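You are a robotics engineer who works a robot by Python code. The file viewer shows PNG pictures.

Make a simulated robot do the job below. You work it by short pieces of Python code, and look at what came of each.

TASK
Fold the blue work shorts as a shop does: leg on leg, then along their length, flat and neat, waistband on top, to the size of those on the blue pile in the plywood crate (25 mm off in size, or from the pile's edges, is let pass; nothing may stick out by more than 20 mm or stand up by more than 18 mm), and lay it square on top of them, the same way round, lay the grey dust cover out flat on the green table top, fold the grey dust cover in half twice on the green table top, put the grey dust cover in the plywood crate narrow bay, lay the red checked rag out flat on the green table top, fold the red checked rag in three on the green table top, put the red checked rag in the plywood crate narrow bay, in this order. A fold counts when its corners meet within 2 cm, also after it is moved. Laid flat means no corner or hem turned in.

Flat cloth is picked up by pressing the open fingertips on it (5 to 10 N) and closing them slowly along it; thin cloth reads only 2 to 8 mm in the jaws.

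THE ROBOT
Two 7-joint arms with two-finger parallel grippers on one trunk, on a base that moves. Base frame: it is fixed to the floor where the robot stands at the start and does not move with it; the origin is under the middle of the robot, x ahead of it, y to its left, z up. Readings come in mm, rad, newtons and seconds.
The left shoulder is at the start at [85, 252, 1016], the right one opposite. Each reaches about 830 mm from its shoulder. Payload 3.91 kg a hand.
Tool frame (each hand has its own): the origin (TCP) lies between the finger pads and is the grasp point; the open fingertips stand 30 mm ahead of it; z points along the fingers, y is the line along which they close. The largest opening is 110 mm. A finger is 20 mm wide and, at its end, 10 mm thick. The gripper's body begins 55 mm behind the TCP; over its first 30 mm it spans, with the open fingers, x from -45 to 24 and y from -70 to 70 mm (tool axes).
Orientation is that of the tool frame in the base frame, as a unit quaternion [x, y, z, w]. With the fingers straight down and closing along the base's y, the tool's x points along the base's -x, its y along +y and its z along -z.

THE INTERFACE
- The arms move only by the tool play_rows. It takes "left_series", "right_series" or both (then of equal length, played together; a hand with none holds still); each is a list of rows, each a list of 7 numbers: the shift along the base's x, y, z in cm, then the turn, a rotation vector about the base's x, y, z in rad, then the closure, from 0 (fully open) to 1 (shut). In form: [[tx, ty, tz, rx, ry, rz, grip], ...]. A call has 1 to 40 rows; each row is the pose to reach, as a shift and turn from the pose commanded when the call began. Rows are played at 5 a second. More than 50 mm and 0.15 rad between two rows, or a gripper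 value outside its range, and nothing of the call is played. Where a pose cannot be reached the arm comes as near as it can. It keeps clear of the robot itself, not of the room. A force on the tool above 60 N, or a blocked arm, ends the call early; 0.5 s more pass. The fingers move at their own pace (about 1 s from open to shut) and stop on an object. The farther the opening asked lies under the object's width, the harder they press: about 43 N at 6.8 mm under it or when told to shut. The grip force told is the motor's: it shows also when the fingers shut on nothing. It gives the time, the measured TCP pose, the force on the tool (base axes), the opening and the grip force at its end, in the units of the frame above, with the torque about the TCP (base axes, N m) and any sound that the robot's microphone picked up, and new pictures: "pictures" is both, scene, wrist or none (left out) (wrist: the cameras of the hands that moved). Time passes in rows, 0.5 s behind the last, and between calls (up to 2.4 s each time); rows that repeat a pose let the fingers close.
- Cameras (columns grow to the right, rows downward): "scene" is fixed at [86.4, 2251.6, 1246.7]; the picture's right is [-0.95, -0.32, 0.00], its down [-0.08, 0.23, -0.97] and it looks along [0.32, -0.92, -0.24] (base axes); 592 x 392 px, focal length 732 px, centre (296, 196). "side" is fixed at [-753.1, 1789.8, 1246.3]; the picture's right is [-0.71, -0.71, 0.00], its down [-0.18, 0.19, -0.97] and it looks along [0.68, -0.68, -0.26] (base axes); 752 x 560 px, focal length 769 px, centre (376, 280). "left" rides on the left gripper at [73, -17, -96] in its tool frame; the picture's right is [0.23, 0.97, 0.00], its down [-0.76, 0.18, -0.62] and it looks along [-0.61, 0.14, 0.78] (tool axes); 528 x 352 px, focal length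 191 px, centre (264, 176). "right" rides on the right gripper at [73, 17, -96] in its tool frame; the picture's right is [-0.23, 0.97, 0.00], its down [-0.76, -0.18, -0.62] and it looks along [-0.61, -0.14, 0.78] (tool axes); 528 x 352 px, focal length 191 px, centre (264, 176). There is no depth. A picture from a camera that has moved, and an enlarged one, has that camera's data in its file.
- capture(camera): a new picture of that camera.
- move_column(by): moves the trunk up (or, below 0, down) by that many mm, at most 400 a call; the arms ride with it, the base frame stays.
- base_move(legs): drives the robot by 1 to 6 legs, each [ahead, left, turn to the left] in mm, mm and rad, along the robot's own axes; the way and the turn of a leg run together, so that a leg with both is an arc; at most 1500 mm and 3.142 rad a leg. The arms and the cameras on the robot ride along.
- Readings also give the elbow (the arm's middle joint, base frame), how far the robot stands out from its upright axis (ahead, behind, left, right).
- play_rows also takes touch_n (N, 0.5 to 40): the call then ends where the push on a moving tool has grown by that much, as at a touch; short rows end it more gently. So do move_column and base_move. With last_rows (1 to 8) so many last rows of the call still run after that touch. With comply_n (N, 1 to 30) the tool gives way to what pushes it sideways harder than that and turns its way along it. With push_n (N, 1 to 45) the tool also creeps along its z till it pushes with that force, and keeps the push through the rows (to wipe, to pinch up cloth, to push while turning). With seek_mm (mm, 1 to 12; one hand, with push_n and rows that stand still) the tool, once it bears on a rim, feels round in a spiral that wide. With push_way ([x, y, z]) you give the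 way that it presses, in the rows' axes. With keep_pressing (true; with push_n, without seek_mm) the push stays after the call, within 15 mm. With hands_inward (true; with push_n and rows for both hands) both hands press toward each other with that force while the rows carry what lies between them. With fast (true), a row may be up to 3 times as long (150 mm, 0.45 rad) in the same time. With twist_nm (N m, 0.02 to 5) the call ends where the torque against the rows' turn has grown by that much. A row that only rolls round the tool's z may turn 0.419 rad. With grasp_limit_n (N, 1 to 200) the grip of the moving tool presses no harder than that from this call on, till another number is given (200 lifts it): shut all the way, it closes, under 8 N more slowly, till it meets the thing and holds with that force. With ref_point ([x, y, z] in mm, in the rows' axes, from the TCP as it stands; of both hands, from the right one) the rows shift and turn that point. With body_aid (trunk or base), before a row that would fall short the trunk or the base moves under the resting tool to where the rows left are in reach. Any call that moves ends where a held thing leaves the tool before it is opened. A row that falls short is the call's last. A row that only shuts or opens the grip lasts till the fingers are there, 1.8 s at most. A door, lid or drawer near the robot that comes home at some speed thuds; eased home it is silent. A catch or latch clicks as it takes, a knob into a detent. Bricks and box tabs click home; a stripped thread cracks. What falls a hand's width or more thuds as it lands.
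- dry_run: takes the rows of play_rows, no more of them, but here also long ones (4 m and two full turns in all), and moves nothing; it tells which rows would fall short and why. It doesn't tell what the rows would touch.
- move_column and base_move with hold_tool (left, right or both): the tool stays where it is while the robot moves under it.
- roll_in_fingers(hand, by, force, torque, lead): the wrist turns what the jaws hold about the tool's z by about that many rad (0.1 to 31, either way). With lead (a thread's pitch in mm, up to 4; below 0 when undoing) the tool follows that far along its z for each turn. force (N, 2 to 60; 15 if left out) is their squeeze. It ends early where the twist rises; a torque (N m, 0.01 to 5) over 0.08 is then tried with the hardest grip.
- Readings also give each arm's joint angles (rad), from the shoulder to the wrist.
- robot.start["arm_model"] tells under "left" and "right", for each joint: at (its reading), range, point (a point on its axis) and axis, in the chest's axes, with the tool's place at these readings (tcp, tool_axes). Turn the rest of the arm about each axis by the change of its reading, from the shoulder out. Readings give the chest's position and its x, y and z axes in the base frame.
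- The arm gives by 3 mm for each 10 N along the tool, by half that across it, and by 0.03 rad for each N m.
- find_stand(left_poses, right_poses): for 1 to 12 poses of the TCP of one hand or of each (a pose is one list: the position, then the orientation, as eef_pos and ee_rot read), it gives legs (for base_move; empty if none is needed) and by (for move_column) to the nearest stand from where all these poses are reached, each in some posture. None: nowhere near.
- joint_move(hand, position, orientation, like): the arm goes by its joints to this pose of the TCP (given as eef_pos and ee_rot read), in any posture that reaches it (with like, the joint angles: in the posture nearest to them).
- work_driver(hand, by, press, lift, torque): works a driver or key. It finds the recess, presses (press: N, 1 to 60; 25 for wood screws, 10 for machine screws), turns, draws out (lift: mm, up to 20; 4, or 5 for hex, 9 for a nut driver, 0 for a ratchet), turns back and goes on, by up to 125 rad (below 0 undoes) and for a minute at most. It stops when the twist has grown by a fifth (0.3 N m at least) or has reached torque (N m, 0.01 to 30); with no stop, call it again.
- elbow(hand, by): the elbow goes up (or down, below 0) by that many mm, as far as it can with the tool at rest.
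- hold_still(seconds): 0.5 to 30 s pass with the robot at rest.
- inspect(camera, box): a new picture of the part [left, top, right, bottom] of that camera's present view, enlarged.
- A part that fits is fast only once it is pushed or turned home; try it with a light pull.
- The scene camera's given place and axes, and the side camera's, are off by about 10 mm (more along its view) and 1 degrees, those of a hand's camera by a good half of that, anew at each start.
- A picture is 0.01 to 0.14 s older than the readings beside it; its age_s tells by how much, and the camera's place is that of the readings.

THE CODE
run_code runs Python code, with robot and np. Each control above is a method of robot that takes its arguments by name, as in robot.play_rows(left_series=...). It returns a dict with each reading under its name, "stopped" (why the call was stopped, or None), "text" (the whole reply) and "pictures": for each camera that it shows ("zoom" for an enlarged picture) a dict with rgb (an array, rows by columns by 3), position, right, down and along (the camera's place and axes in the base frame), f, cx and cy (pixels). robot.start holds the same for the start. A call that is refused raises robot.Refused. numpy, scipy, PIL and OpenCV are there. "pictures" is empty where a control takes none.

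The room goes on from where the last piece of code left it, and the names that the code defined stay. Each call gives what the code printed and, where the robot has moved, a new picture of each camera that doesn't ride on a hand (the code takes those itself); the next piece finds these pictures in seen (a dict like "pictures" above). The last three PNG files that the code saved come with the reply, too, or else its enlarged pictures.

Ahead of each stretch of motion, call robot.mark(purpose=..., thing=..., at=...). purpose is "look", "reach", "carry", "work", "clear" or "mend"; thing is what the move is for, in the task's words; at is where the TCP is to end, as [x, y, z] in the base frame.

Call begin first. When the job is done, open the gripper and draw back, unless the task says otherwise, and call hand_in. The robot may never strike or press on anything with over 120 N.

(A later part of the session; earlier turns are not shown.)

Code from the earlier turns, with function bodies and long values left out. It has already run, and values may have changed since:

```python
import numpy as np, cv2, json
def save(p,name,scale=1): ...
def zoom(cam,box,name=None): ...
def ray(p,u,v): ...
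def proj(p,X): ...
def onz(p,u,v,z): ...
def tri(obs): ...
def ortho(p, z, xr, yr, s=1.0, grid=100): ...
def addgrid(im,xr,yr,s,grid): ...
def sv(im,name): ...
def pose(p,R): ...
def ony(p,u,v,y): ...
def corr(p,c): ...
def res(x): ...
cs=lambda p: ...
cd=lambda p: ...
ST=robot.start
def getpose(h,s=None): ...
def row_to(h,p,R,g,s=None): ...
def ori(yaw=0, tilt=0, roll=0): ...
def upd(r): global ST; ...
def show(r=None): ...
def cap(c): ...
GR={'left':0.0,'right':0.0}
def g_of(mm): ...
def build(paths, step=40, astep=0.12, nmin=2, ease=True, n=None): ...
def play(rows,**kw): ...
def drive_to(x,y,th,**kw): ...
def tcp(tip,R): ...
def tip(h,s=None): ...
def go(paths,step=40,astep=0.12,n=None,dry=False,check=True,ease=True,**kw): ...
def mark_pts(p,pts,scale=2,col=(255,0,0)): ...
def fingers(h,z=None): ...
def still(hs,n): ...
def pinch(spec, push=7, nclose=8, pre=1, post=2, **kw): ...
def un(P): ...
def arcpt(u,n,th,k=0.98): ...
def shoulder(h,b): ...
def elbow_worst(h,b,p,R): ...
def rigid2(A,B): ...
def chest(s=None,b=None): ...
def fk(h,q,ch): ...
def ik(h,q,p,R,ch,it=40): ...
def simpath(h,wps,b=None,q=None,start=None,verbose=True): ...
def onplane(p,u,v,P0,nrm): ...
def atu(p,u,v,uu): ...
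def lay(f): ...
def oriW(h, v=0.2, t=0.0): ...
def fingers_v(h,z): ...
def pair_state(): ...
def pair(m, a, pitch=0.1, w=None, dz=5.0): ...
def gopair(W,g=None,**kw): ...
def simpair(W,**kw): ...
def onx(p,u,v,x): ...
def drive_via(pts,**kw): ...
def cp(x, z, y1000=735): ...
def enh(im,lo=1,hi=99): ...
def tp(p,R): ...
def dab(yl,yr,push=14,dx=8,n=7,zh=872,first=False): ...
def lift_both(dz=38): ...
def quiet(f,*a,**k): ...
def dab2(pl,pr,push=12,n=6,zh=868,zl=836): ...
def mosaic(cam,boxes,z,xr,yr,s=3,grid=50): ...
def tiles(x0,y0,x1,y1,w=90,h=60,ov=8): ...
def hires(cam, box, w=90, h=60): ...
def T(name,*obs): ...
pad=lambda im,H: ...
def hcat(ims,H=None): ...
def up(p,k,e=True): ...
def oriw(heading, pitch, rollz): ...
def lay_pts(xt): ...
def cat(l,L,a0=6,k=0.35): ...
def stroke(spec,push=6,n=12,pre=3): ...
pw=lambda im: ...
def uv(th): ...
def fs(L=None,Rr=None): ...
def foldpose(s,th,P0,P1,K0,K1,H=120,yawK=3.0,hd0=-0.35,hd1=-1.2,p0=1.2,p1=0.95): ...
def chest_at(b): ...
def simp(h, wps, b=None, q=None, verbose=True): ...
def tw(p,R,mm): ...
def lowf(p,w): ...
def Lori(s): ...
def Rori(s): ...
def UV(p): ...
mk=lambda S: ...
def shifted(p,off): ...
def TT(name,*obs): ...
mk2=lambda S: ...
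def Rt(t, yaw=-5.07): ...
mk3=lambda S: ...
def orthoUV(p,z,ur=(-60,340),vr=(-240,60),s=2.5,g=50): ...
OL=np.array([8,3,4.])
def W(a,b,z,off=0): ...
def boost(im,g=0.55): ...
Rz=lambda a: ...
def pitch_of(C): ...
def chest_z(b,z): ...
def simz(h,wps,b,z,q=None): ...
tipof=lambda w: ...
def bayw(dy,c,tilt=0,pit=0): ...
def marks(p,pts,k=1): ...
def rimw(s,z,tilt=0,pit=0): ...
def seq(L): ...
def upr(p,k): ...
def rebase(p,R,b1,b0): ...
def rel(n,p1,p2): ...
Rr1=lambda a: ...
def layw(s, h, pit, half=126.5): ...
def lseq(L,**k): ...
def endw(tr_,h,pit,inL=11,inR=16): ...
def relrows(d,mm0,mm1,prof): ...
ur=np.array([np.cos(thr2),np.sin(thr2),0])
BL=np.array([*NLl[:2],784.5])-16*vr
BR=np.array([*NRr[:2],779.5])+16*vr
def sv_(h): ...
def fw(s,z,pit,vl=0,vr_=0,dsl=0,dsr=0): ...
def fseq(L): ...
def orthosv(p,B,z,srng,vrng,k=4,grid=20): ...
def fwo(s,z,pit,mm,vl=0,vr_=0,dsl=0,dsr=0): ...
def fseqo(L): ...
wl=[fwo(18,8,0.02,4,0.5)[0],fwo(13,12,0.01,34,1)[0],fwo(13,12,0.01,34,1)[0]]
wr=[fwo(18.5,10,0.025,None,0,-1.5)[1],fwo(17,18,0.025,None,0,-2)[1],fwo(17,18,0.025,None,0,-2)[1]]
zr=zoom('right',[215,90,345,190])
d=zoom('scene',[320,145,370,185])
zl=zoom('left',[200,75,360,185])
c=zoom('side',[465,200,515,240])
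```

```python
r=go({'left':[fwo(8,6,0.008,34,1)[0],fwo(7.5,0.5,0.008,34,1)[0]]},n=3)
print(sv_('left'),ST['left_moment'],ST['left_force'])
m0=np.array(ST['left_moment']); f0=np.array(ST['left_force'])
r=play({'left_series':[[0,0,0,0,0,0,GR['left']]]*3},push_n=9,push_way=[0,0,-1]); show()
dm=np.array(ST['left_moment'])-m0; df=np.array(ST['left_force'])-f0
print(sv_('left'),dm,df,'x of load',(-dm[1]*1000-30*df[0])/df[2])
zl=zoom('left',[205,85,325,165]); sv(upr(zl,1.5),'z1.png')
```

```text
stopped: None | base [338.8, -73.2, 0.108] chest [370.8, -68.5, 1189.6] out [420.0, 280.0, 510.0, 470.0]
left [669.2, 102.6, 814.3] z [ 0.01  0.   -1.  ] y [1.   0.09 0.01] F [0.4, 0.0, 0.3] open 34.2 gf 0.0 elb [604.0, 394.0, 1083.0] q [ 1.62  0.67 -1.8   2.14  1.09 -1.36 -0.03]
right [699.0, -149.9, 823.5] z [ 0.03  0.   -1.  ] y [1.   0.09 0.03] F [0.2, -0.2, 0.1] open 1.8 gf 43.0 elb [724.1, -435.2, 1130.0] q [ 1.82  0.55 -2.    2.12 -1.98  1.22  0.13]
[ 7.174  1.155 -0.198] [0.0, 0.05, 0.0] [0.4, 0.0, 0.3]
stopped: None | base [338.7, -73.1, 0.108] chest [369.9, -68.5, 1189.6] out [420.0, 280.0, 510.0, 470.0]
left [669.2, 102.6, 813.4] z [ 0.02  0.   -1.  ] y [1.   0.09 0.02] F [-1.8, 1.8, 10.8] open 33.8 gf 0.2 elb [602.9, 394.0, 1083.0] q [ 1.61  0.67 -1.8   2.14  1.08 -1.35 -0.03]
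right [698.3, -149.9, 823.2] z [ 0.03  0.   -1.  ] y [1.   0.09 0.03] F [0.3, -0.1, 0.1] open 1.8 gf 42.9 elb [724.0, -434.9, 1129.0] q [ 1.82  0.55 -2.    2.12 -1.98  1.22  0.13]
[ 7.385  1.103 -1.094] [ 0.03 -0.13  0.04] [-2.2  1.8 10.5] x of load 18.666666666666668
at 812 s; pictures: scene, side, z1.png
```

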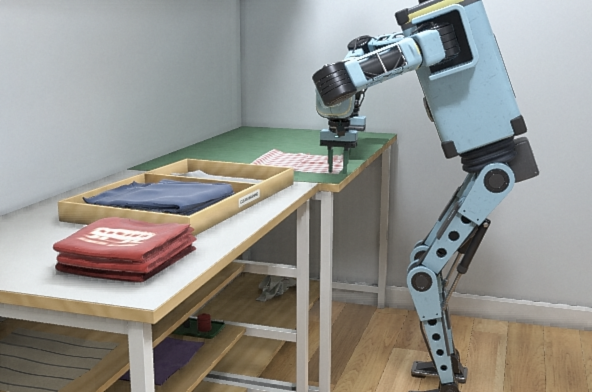

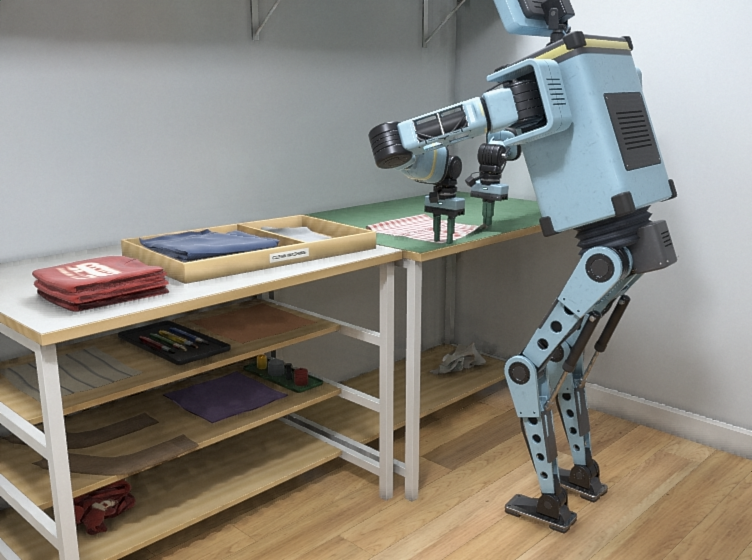

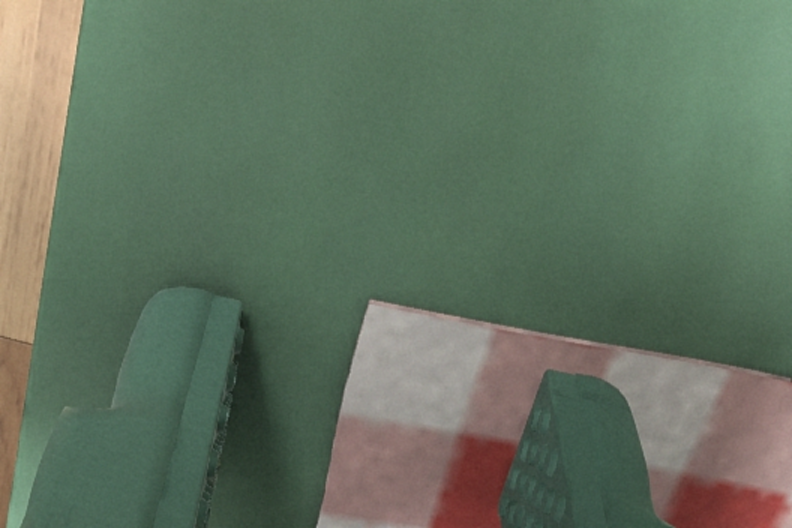

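```python
def sweep_to(h,mm,u,push=9,n=6,post=1):
    o=ST[h+'_opening']; g0=GR[h]; g1=g_of(mm) if mm>0 else 1.0
    d=u*(o-max(mm,2))/2
    L=[[*map(float,d*f/10),0,0,0,float(g0+(g1-g0)*f)] for f in np.arange(1,n+1)/n]
    r=play({h+'_series':L+[L[-1]]*post},push_n=push,push_way=[0,0,-1]); show(); return r
r=sweep_to('left',15,ur)
dm=np.array(ST['left_moment'])-m0; df=np.array(ST['left_force'])-f0
print(sv_('left'),dm,df,'x of load',(-dm[1]*1000-30*df[0])/df[2])
zl=zoom('left',[220,100,310,160]); d=zoom('scene',[318,145,358,175]); sv(hcat([upr(zl,1.5),upr(d,1.4)]),'z1.png')
```

```text
stopped: None | base [338.7, -73.1, 0.108] chest [369.8, -68.6, 1189.5] out [420.0, 280.0, 500.0, 470.0]
left [677.3, 102.9, 813.8] z [ 0.01  0.   -1.  ] y [1.   0.09 0.01] F [-5.6, 0.7, 11.5] open 15.1 gf 4.4 elb [605.1, 393.1, 1083.9] q [ 1.62  0.66 -1.79  2.11  1.11 -1.35 -0.06]
right [698.2, -149.9, 823.6] z [ 0.03  0.   -1.  ] y [1.   0.09 0.03] F [0.1, -0.2, 0.1] open 1.8 gf 43.2 elb [724.0, -434.9, 1129.0] q [ 1.82  0.55 -2.    2.12 -1.98  1.22  0.13]
[15.139  0.689 -0.699] [0.08 0.05 0.02] [-6.   0.7 11.2] x of load 11.607142857142858
at 813 s; pictures: scene, side, z1.png
```

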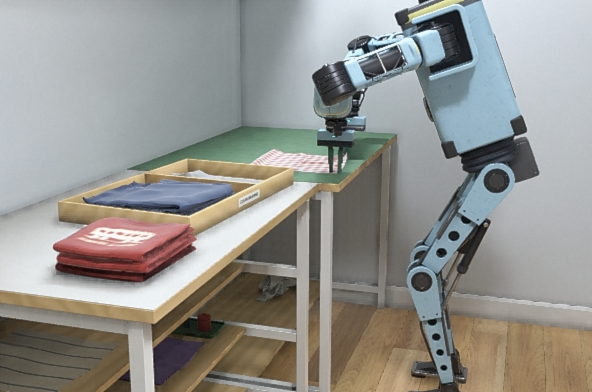

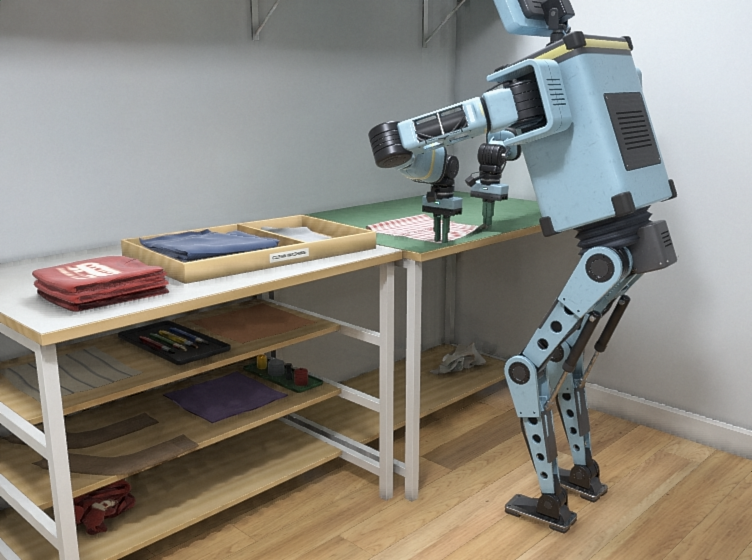

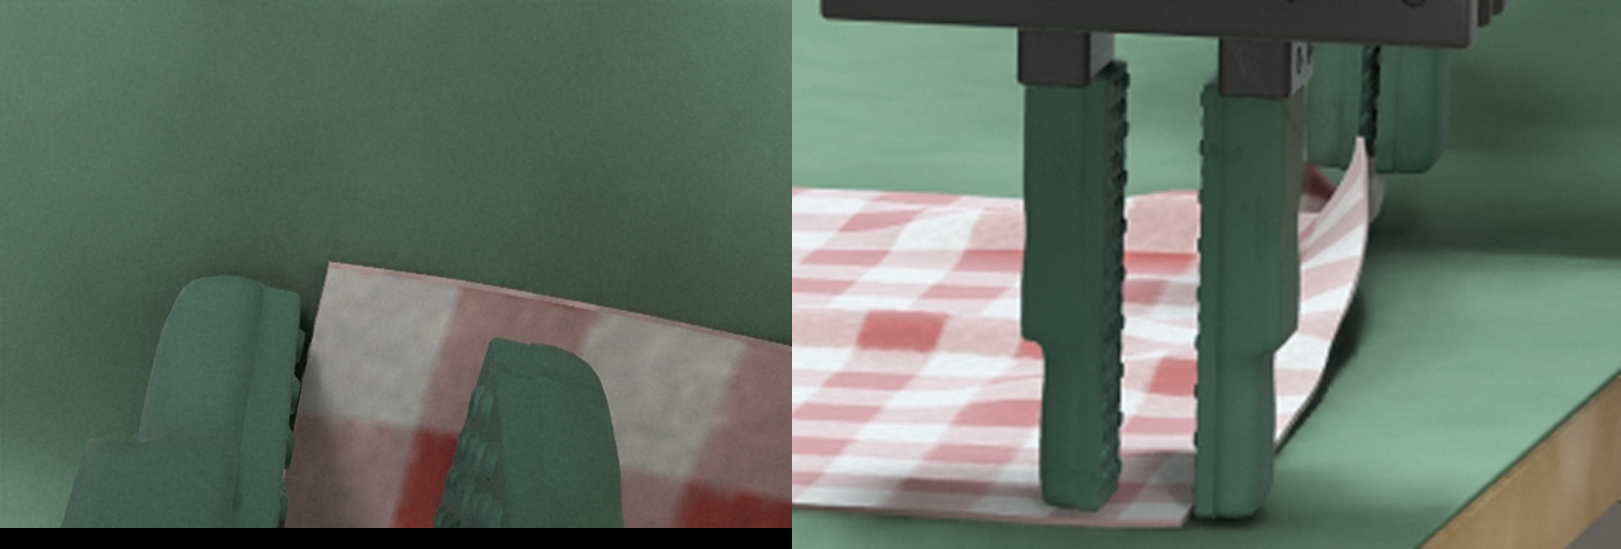

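```python
g0=GR['left']; g1=g_of(25)
dR=fw(24,40,0.025,0,0.5)[1][0]-getpose('right')[0]
fs=[0.15,0.4,0.7,0.92,1]
rows={'left_series':[[*map(float,-6.5*ur*min(1,2*f)/10),0,0,0,float(g0+(g1-g0)*min(1,2*f))] for f in fs],
      'right_series':[[*map(float,dR*f/10),0,0,0,1.0] for f in fs]}
r=play(rows); show()
print(sv_('left'),sv_('right'))
zl=zoom('left',[210,100,330,180]); d=zoom('scene',[313,135,368,178]); sv(hcat([upr(zl,1.5),upr(d,1.4)]),'z1.png')
```

```text
stopped: None | base [338.8, -73.2, 0.108] chest [370.7, -68.7, 1189.4] out [420.0, 280.0, 510.0, 480.0]
left [674.5, 102.4, 813.5] z [ 0.02 -0.   -1.  ] y [1.   0.09 0.02] F [2.2, 0.8, 9.3] open 23.4 gf 1.6 elb [603.0, 394.1, 1082.9] q [ 1.61  0.67 -1.8   2.12  1.09 -1.35 -0.04]
right [703.2, -146.7, 849.6] z [ 0.03  0.   -1.  ] y [1.   0.09 0.03] F [0.1, -0.3, 0.1] open 1.8 gf 43.3 elb [724.9, -437.1, 1144.0] q [ 1.86  0.55 -1.96  2.14 -1.91  1.26  0.12]
[12.641  0.343 -0.994] [24.606  0.276 40.112]
at 815 s; pictures: scene, side, z1.png
```

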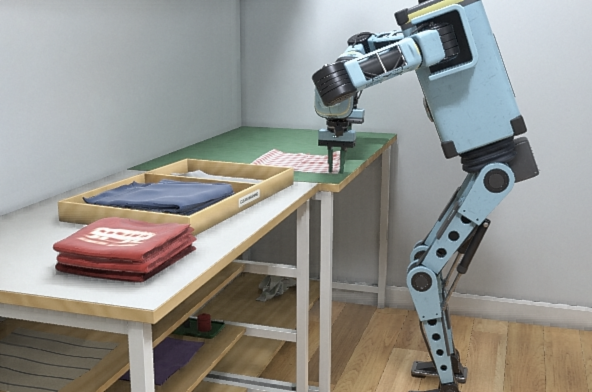

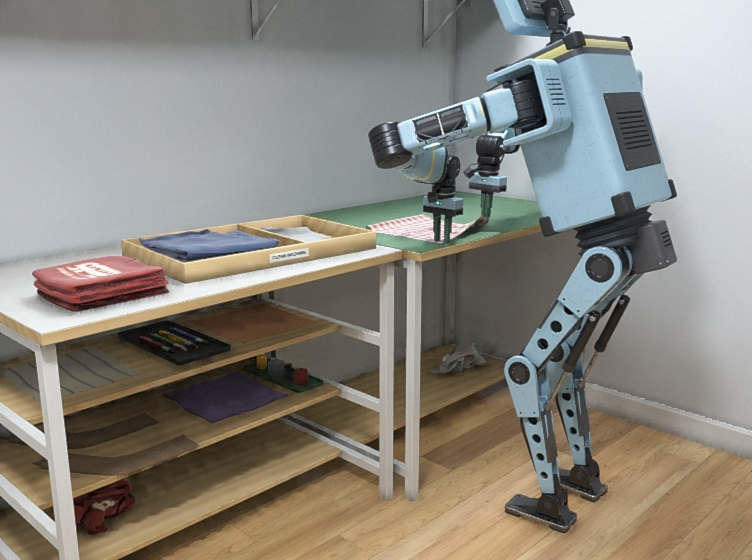

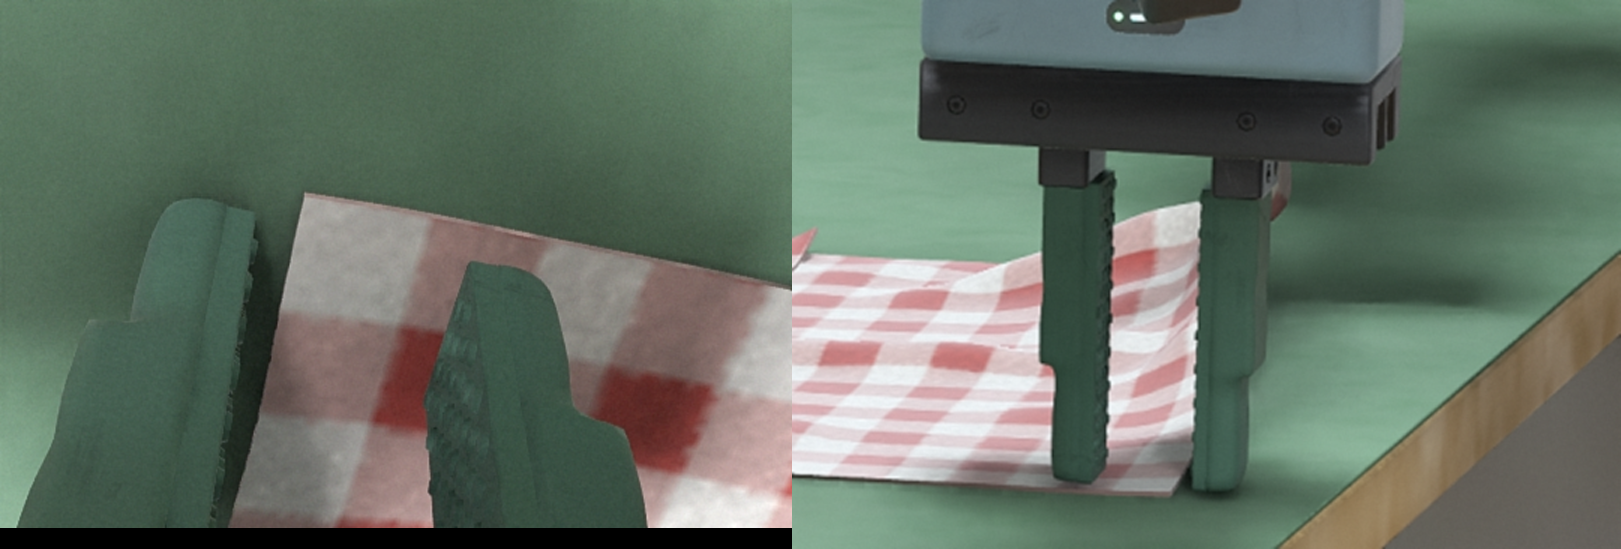

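```python
c=zoom('side',[420,200,505,255]); zl=zoom('left',[150,100,330,220]); sv(hcat([upr(c,1.4),upr(zl,1.5)]),'z1.png')
```

```text
at 815 s; pictures: z1.png
```

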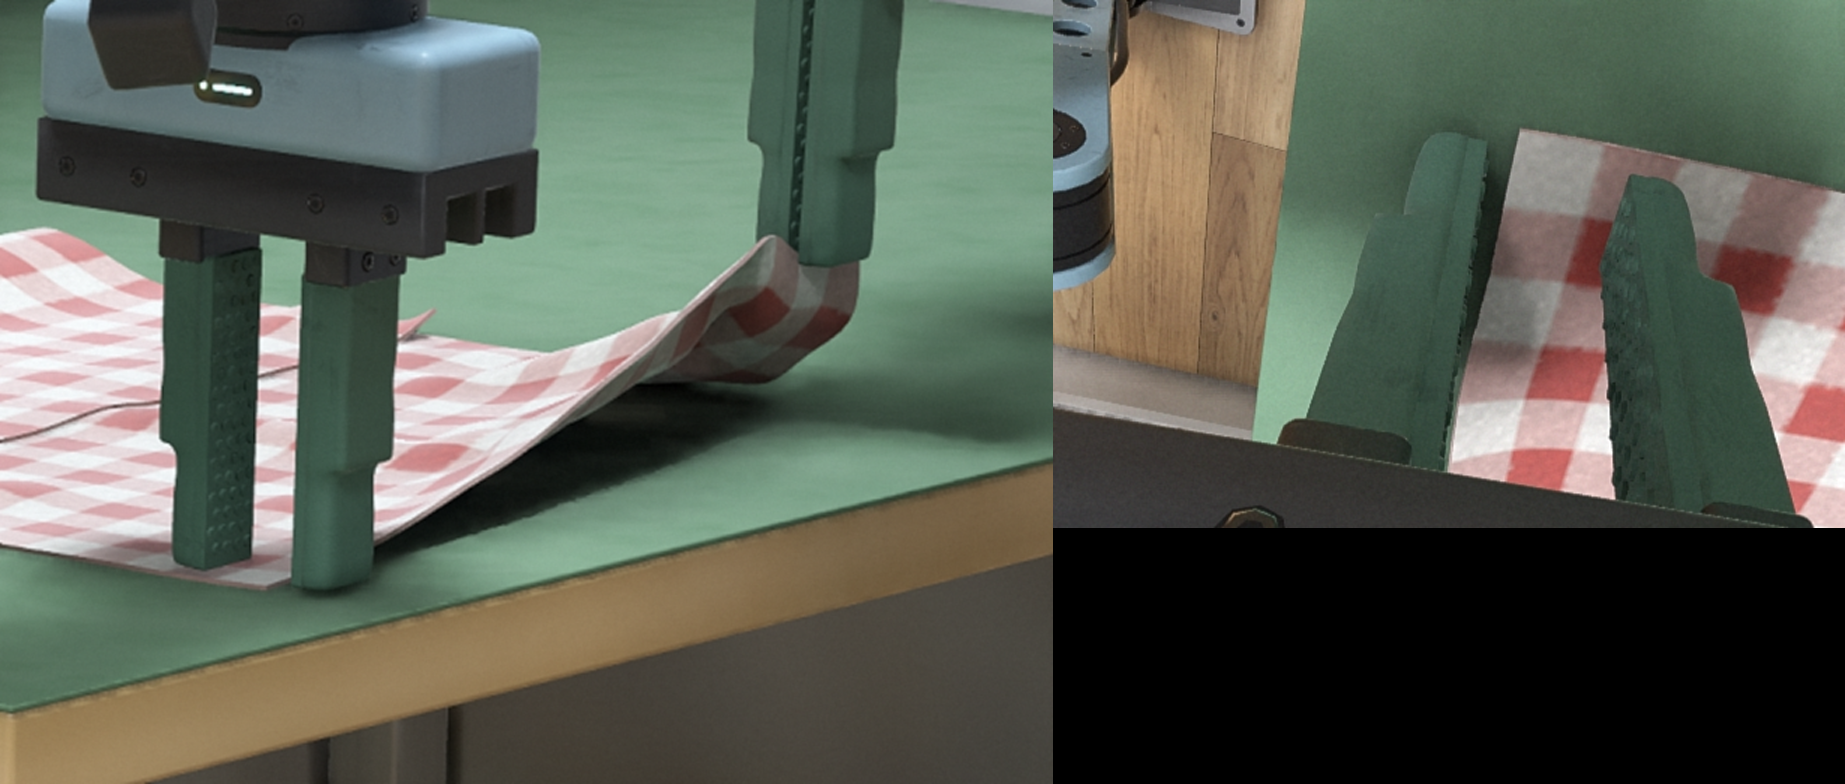

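```python
wl=[fwo(12.5,7,0.012,26,0)[0],fwo(11,7,0.012,34,-6)[0],fwo(11,3,0.012,34,-7.5)[0]]
wr=[fwo(26,46,0.025,None,0,1)[1],fwo(29,56,0.025,None,0,3)[1],fwo(31,60,0.025,None,0,4)[1]]
r=go({'left':wl,'right':wr},n=5)
print(sv_('left'),sv_('right'))
c=zoom('side',[420,200,505,255]); zl=zoom('left',[200,95,330,182]); sv(hcat([upr(c,1.4),upr(zl,1.5)]),'z1.png')
sv(orthosv(zl,BL,0,(-30,70),(-40,30),k=6,grid=10),'o.png')
```

```text
stopped: None | base [338.7, -73.2, 0.108] chest [370.8, -68.7, 1189.4] out [430.0, 280.0, 500.0, 470.0]
left [671.4, 94.4, 814.5] z [ 0.  0. -1.] y [1.   0.09 0.  ] F [-0.2, -0.6, 0.9] open 32.4 gf 0.0 elb [607.9, 386.9, 1079.9] q [ 1.61  0.64 -1.79  2.12  1.1  -1.36 -0.03]
right [709.6, -142.2, 869.6] z [ 0.03  0.   -1.  ] y [1.   0.09 0.03] F [0.1, -0.2, -0.1] open 1.8 gf 43.1 elb [727.1, -436.0, 1154.9] q [ 1.9   0.55 -1.92  2.14 -1.86  1.28  0.09]
[ 8.33  -7.239  0.   ] [31.384  4.186 60.112]
at 816 s; pictures: scene, side, z1.png, o.png
```

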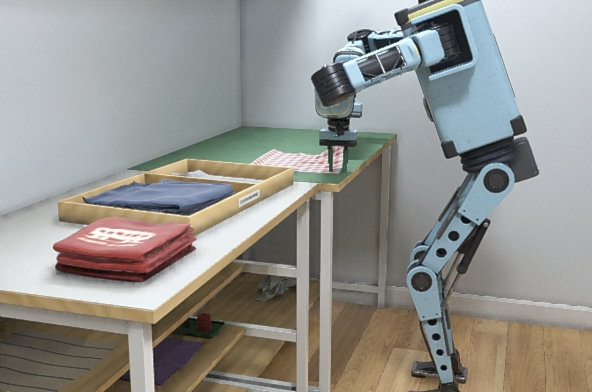

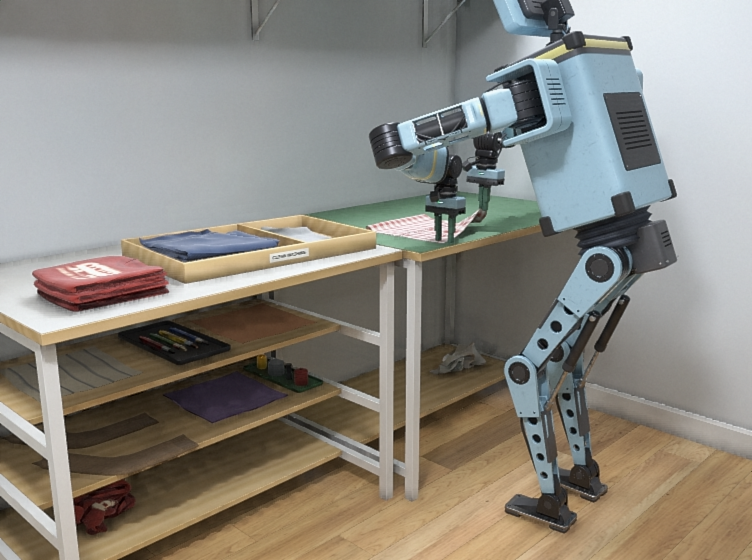

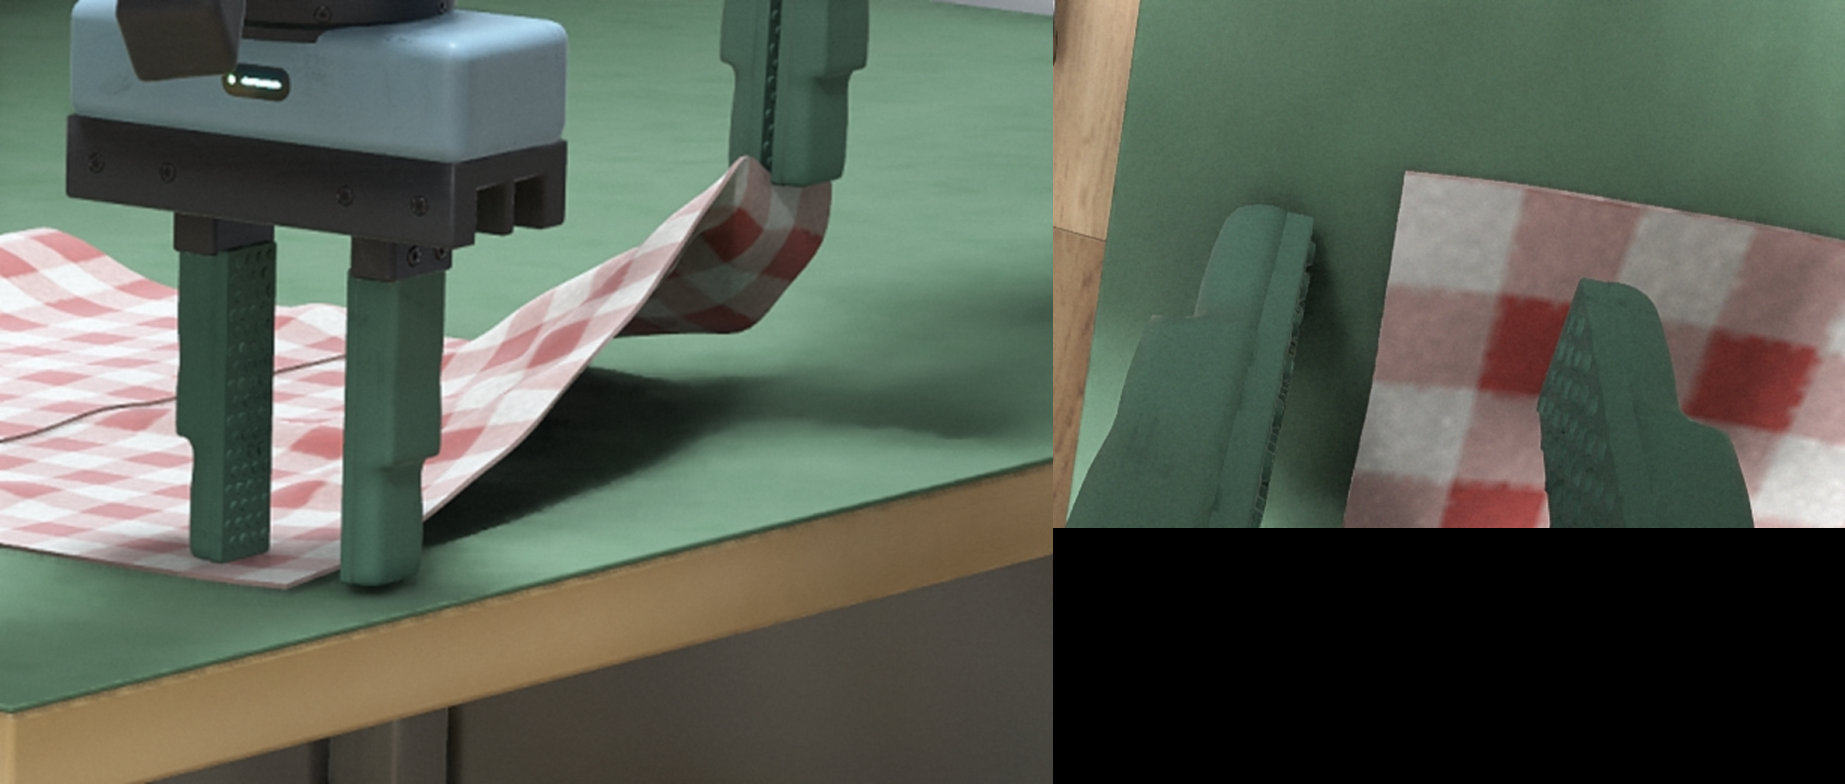

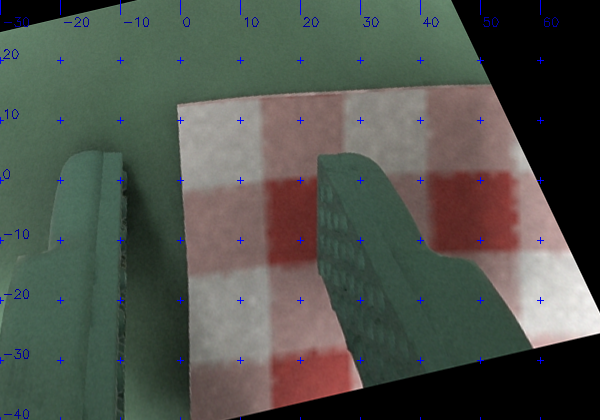

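```python
r=pinch({'left':15.5*ur},push=9.5,nclose=10,pre=2,post=2,push_way=[0,0,-1])
print(sv_('left'),sv_('right'))
c=zoom('side',[420,200,505,255]); zl=zoom('left',[200,95,330,182]); sv(hcat([upr(c,1.4),upr(zl,1.5)]),'z1.png')
```

```text
stopped: None | base [338.7, -73.2, 0.108] chest [369.7, -68.8, 1189.4] out [430.0, 280.0, 490.0, 470.0]
left [684.7, 94.3, 813.8] z [-0.  0. -1.] y [ 1.    0.09 -0.  ] F [-5.8, -1.7, 8.3] open 1.8 gf 30.6 elb [612.0, 383.1, 1081.1] q [ 1.62  0.63 -1.78  2.07  1.13 -1.36 -0.07]
right [708.9, -142.6, 869.5] z [ 0.03  0.   -1.  ] y [1.   0.09 0.03] F [0.1, 0.1, 0.1] open 1.8 gf 43.1 elb [727.1, -434.9, 1155.1] q [ 1.9   0.55 -1.92  2.14 -1.86  1.28  0.09]
[21.361 -8.397 -0.699] [30.651  3.85  60.012]
at 819 s; pictures: scene, side, z1.png
```

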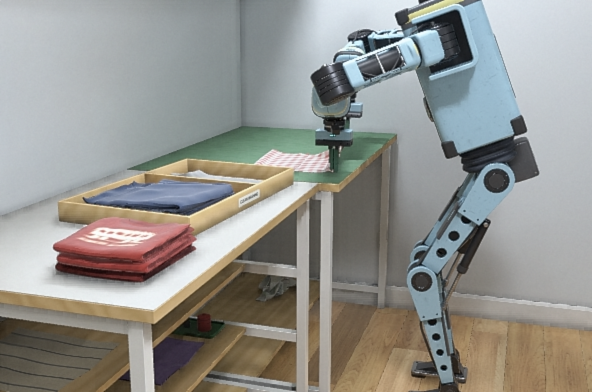

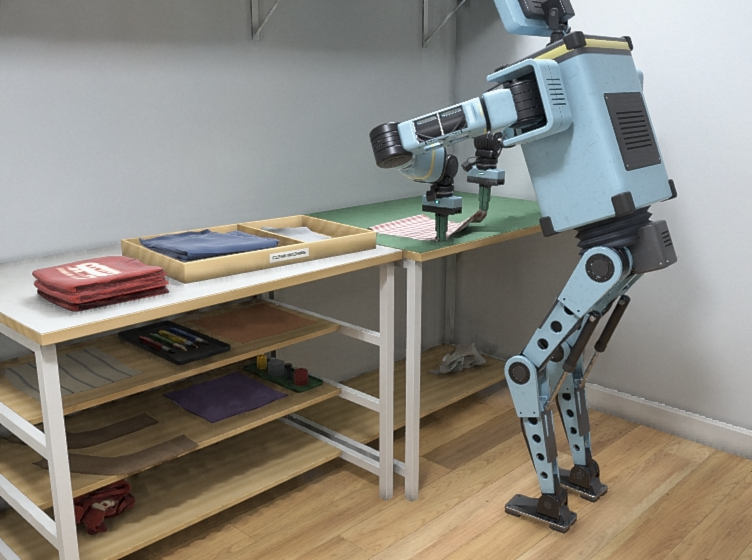

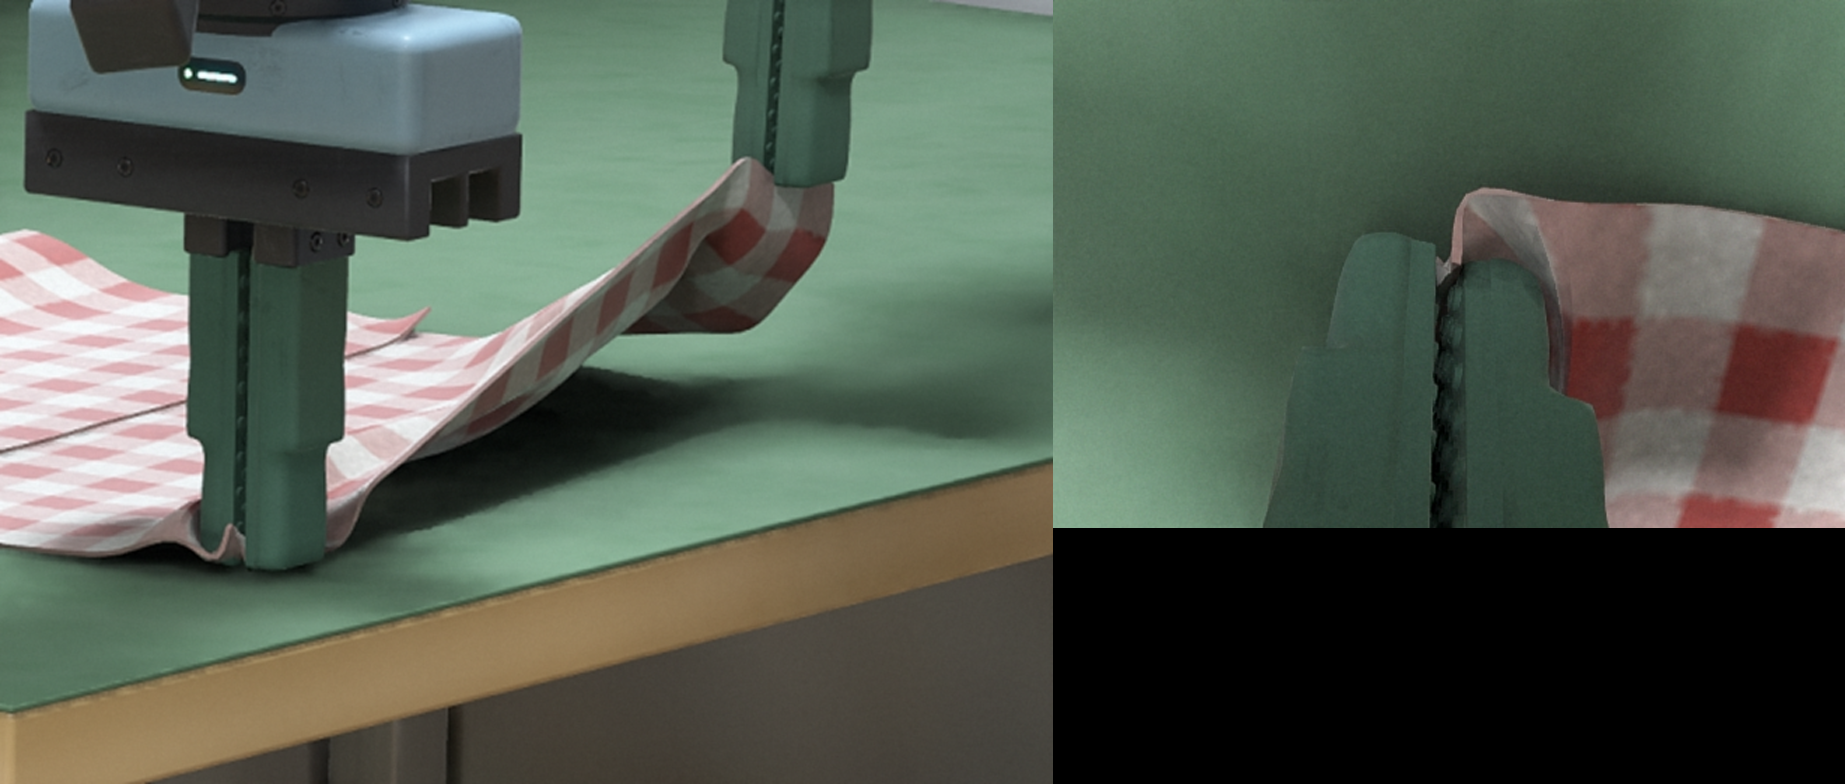

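```python
robot.mark(purpose='work',thing='red checked rag',at=[float(x) for x in fw(290,25,-0.4)[0][0]])
wl=[fw(24,25,0.0,-7)[0],fw(36,60,0,-5.5)[0],fw(58,87,-0.03,-5)[0]]
wr=[fw(34,63,0.02,0,1.5)[1],fw(43,72,0.01,0,-1)[1],fw(60,85,-0.03,0,-1.5)[1]]
r=go({'left':wl,'right':wr},step=16)
print(sv_('left'),sv_('right'))
c=zoom('side',[375,175,505,255]); zl=zoom('left',[200,95,330,182]); zr=zoom('right',[200,95,330,182]); sv(upr(c,1.5),'z2.png'); sv(hcat([upr(zl,1.5),upr(zr,1.5)]),'z1.png')
```

```text
stopped: None | base [338.7, -73.2, 0.108] chest [370.6, -68.6, 1189.6] out [460.0, 280.0, 500.0, 480.0]
left [723.4, 103.2, 898.9] z [-0.02 -0.   -1.  ] y [ 1.    0.09 -0.02] F [0.7, -0.6, -0.1] open 1.8 gf 31.4 elb [619.0, 391.0, 1126.0] q [ 1.76  0.65 -1.65  2.05  1.36 -1.47 -0.18]
right [740.9, -144.9, 894.1] z [-0.03 -0.01 -1.  ] y [ 1.    0.09 -0.03] F [-0.2, 0.0, -0.1] open 1.8 gf 43.1 elb [725.9, -438.9, 1173.1] q [ 1.95  0.56 -1.88  2.04 -1.69  1.3  -0.06]
[60.188 -3.159 84.407] [60.609 -1.495 84.612]
at 821 s; pictures: scene, side, z2.png, z1.png
```

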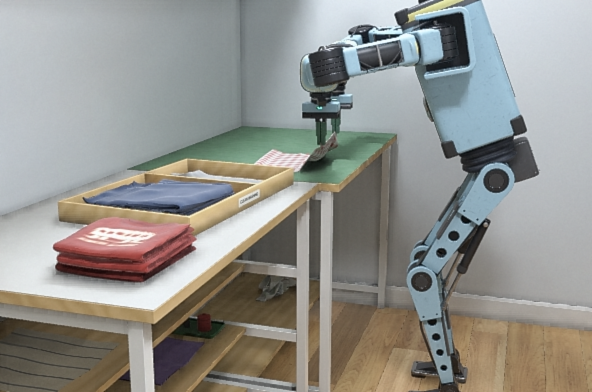

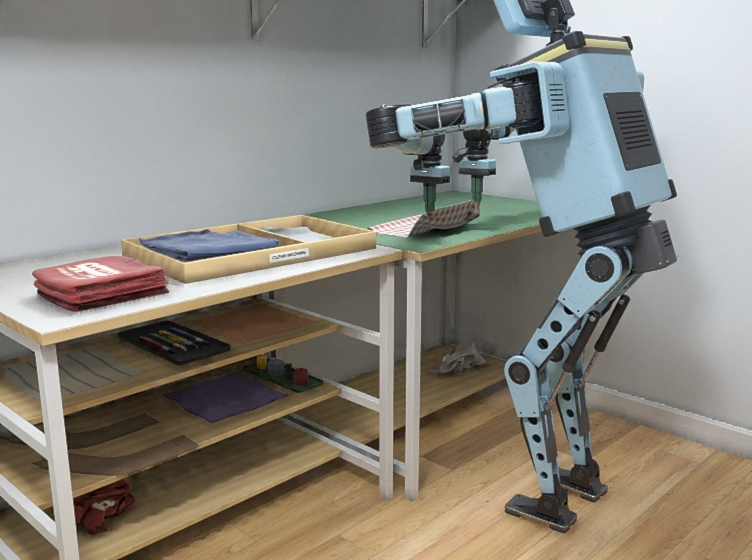

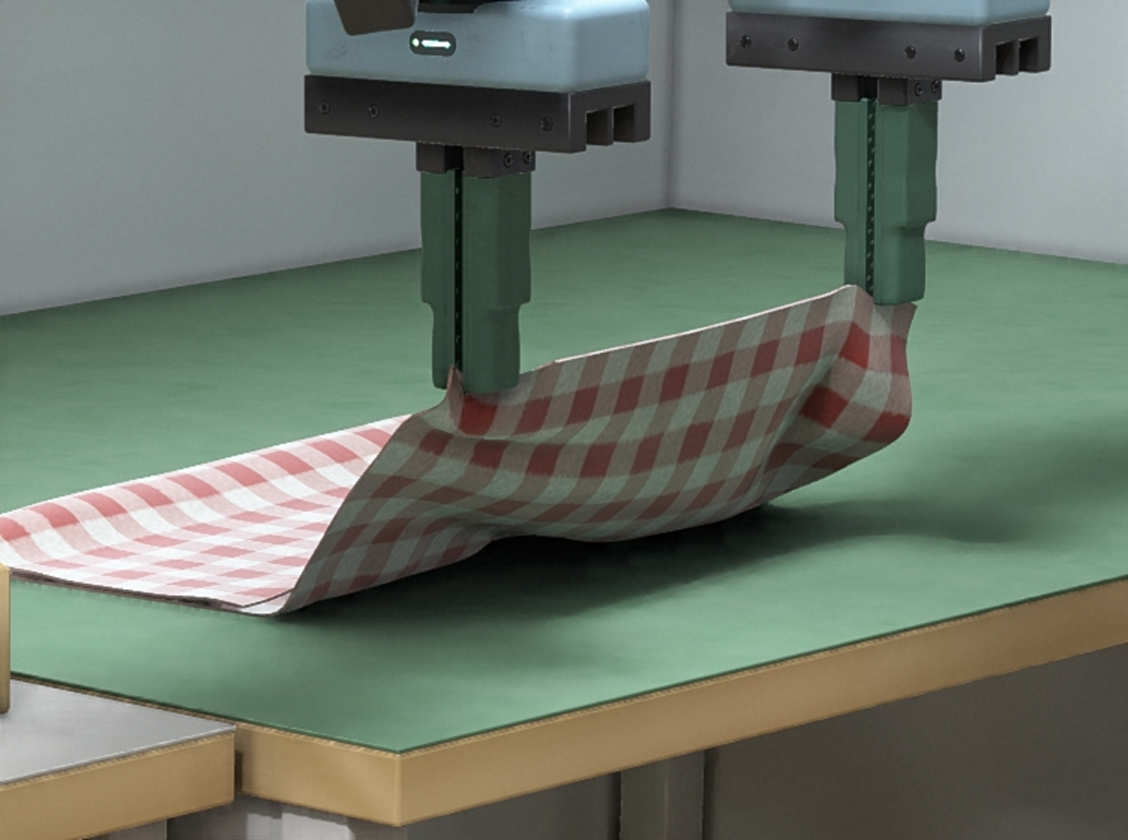

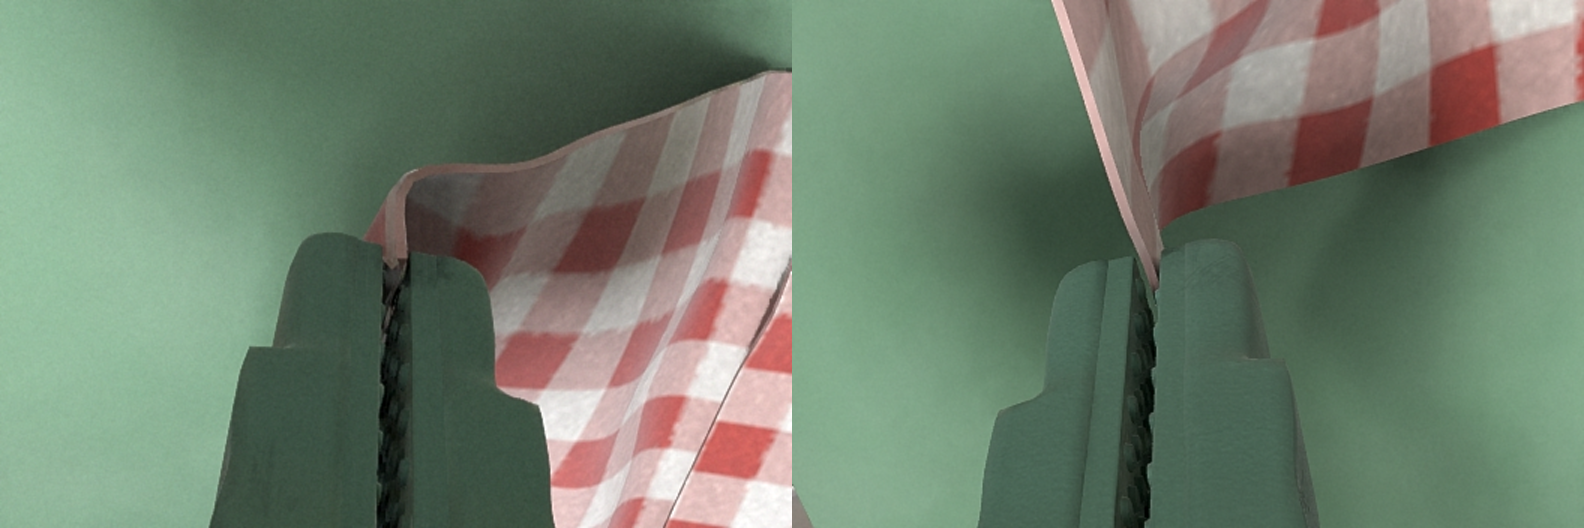

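```python
u_,v_=proj(cd(cap('side')),tip('left')-OL); u2,v2=proj(cs(cap('scene')),tip('left')-OL); print(u_,v_,u2,v2)
c=zoom('side',[int(u_)-14,int(v_)-9,int(u_)+14,int(v_)+12]); d=zoom('scene',[int(u2)-15,int(v2)-8,int(u2)+15,int(v2)+12]); zl=zoom('left',[245,108,290,148])
sv(hcat([upr(c,1),upr(d,1.3),upr(zl,1.4)]),'z1.png')
```

```text
430.0769078815401 211.2634783324471 321.7301030332257 144.97619689577607
at 821 s; pictures: none, as the robot has not moved
```

View /workdir/runs/start0/z1.png

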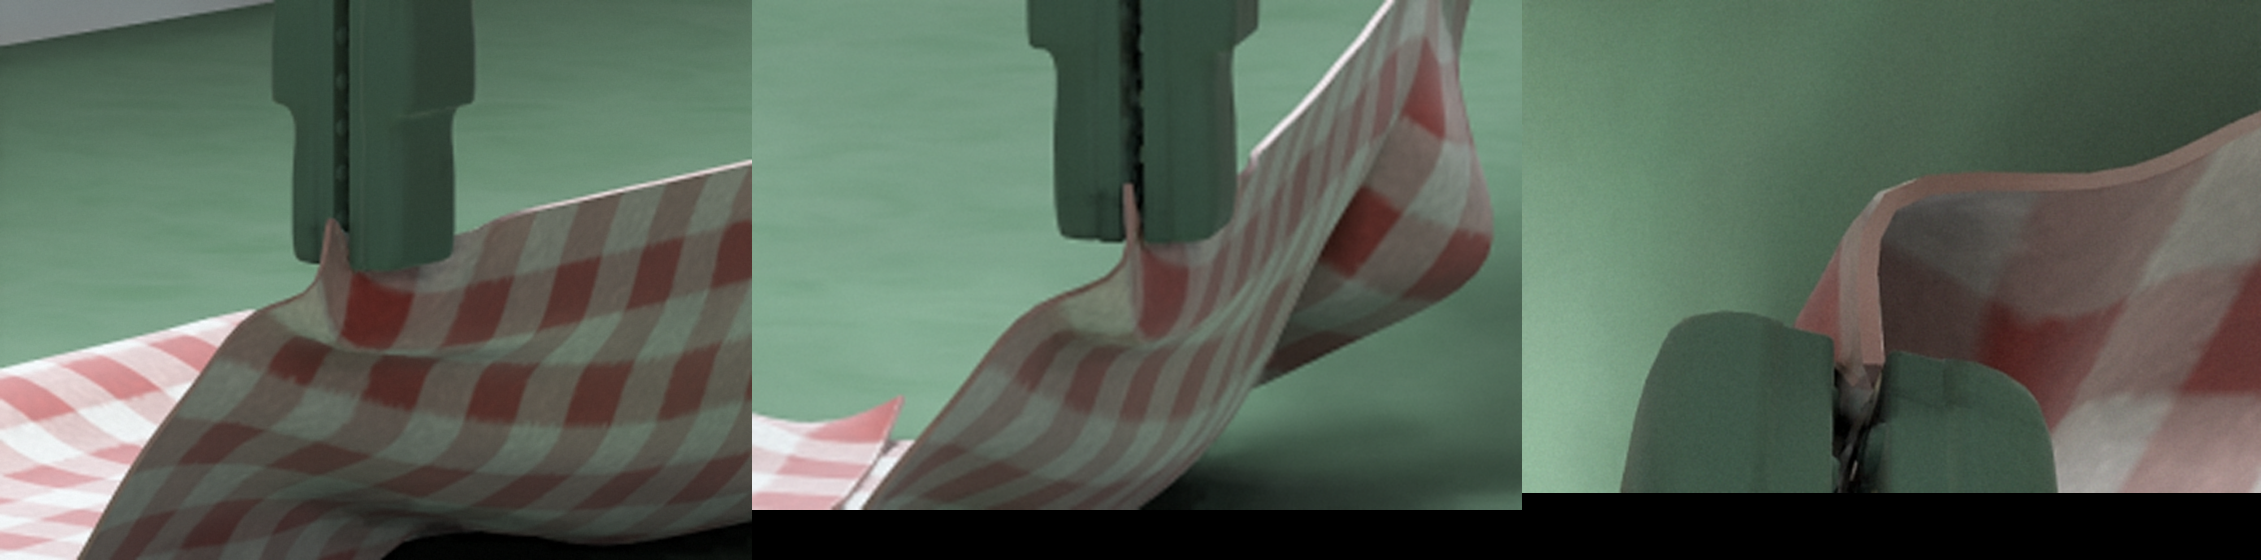

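```python
b=ST['robot x, y, heading']
r=drive_to(b[0]+112*ur[0],b[1]+112*ur[1],b[2])
print(sv_('left'),sv_('right'))
c=zoom('side',[355,175,485,255]); sv(upr(c,1.5),'z2.png')
zl=zoom('left',[150,50,480,270]); zr=zoom('right',[150,50,480,270])
sv(hcat([upr(zl,1.5),upr(zr,1.5)]),'z1.png')
sv(np.vstack([orthosv(zl,BL,1,(100,330),(-50,40)),orthosv(zr,BR,1,(100,330),(-40,50))]),'o.png')
```

```text
stopped: None | base [447.1, -63.9, 0.104] chest [480.7, -59.3, 1189.7] out [460.0, 280.0, 500.0, 480.0]
left [833.7, 111.2, 897.9] z [-0.03 -0.   -1.  ] y [ 1.    0.09 -0.03] F [0.1, -0.6, 0.5] open 1.8 gf 31.6 elb [729.9, 399.1, 1126.1] q [ 1.76  0.65 -1.65  2.05  1.37 -1.47 -0.18]
right [850.7, -135.9, 893.8] z [-0.03 -0.01 -1.  ] y [ 1.    0.09 -0.03] F [0.2, 0.2, 0.0] open 1.8 gf 43.2 elb [834.9, -429.0, 1173.0] q [ 1.95  0.56 -1.88  2.04 -1.69  1.3  -0.06]
[170.631  -5.141  83.41 ] [170.729  -2.44   84.314]
at 823 s; pictures: scene, side, z2.png, z1.png, o.png
```

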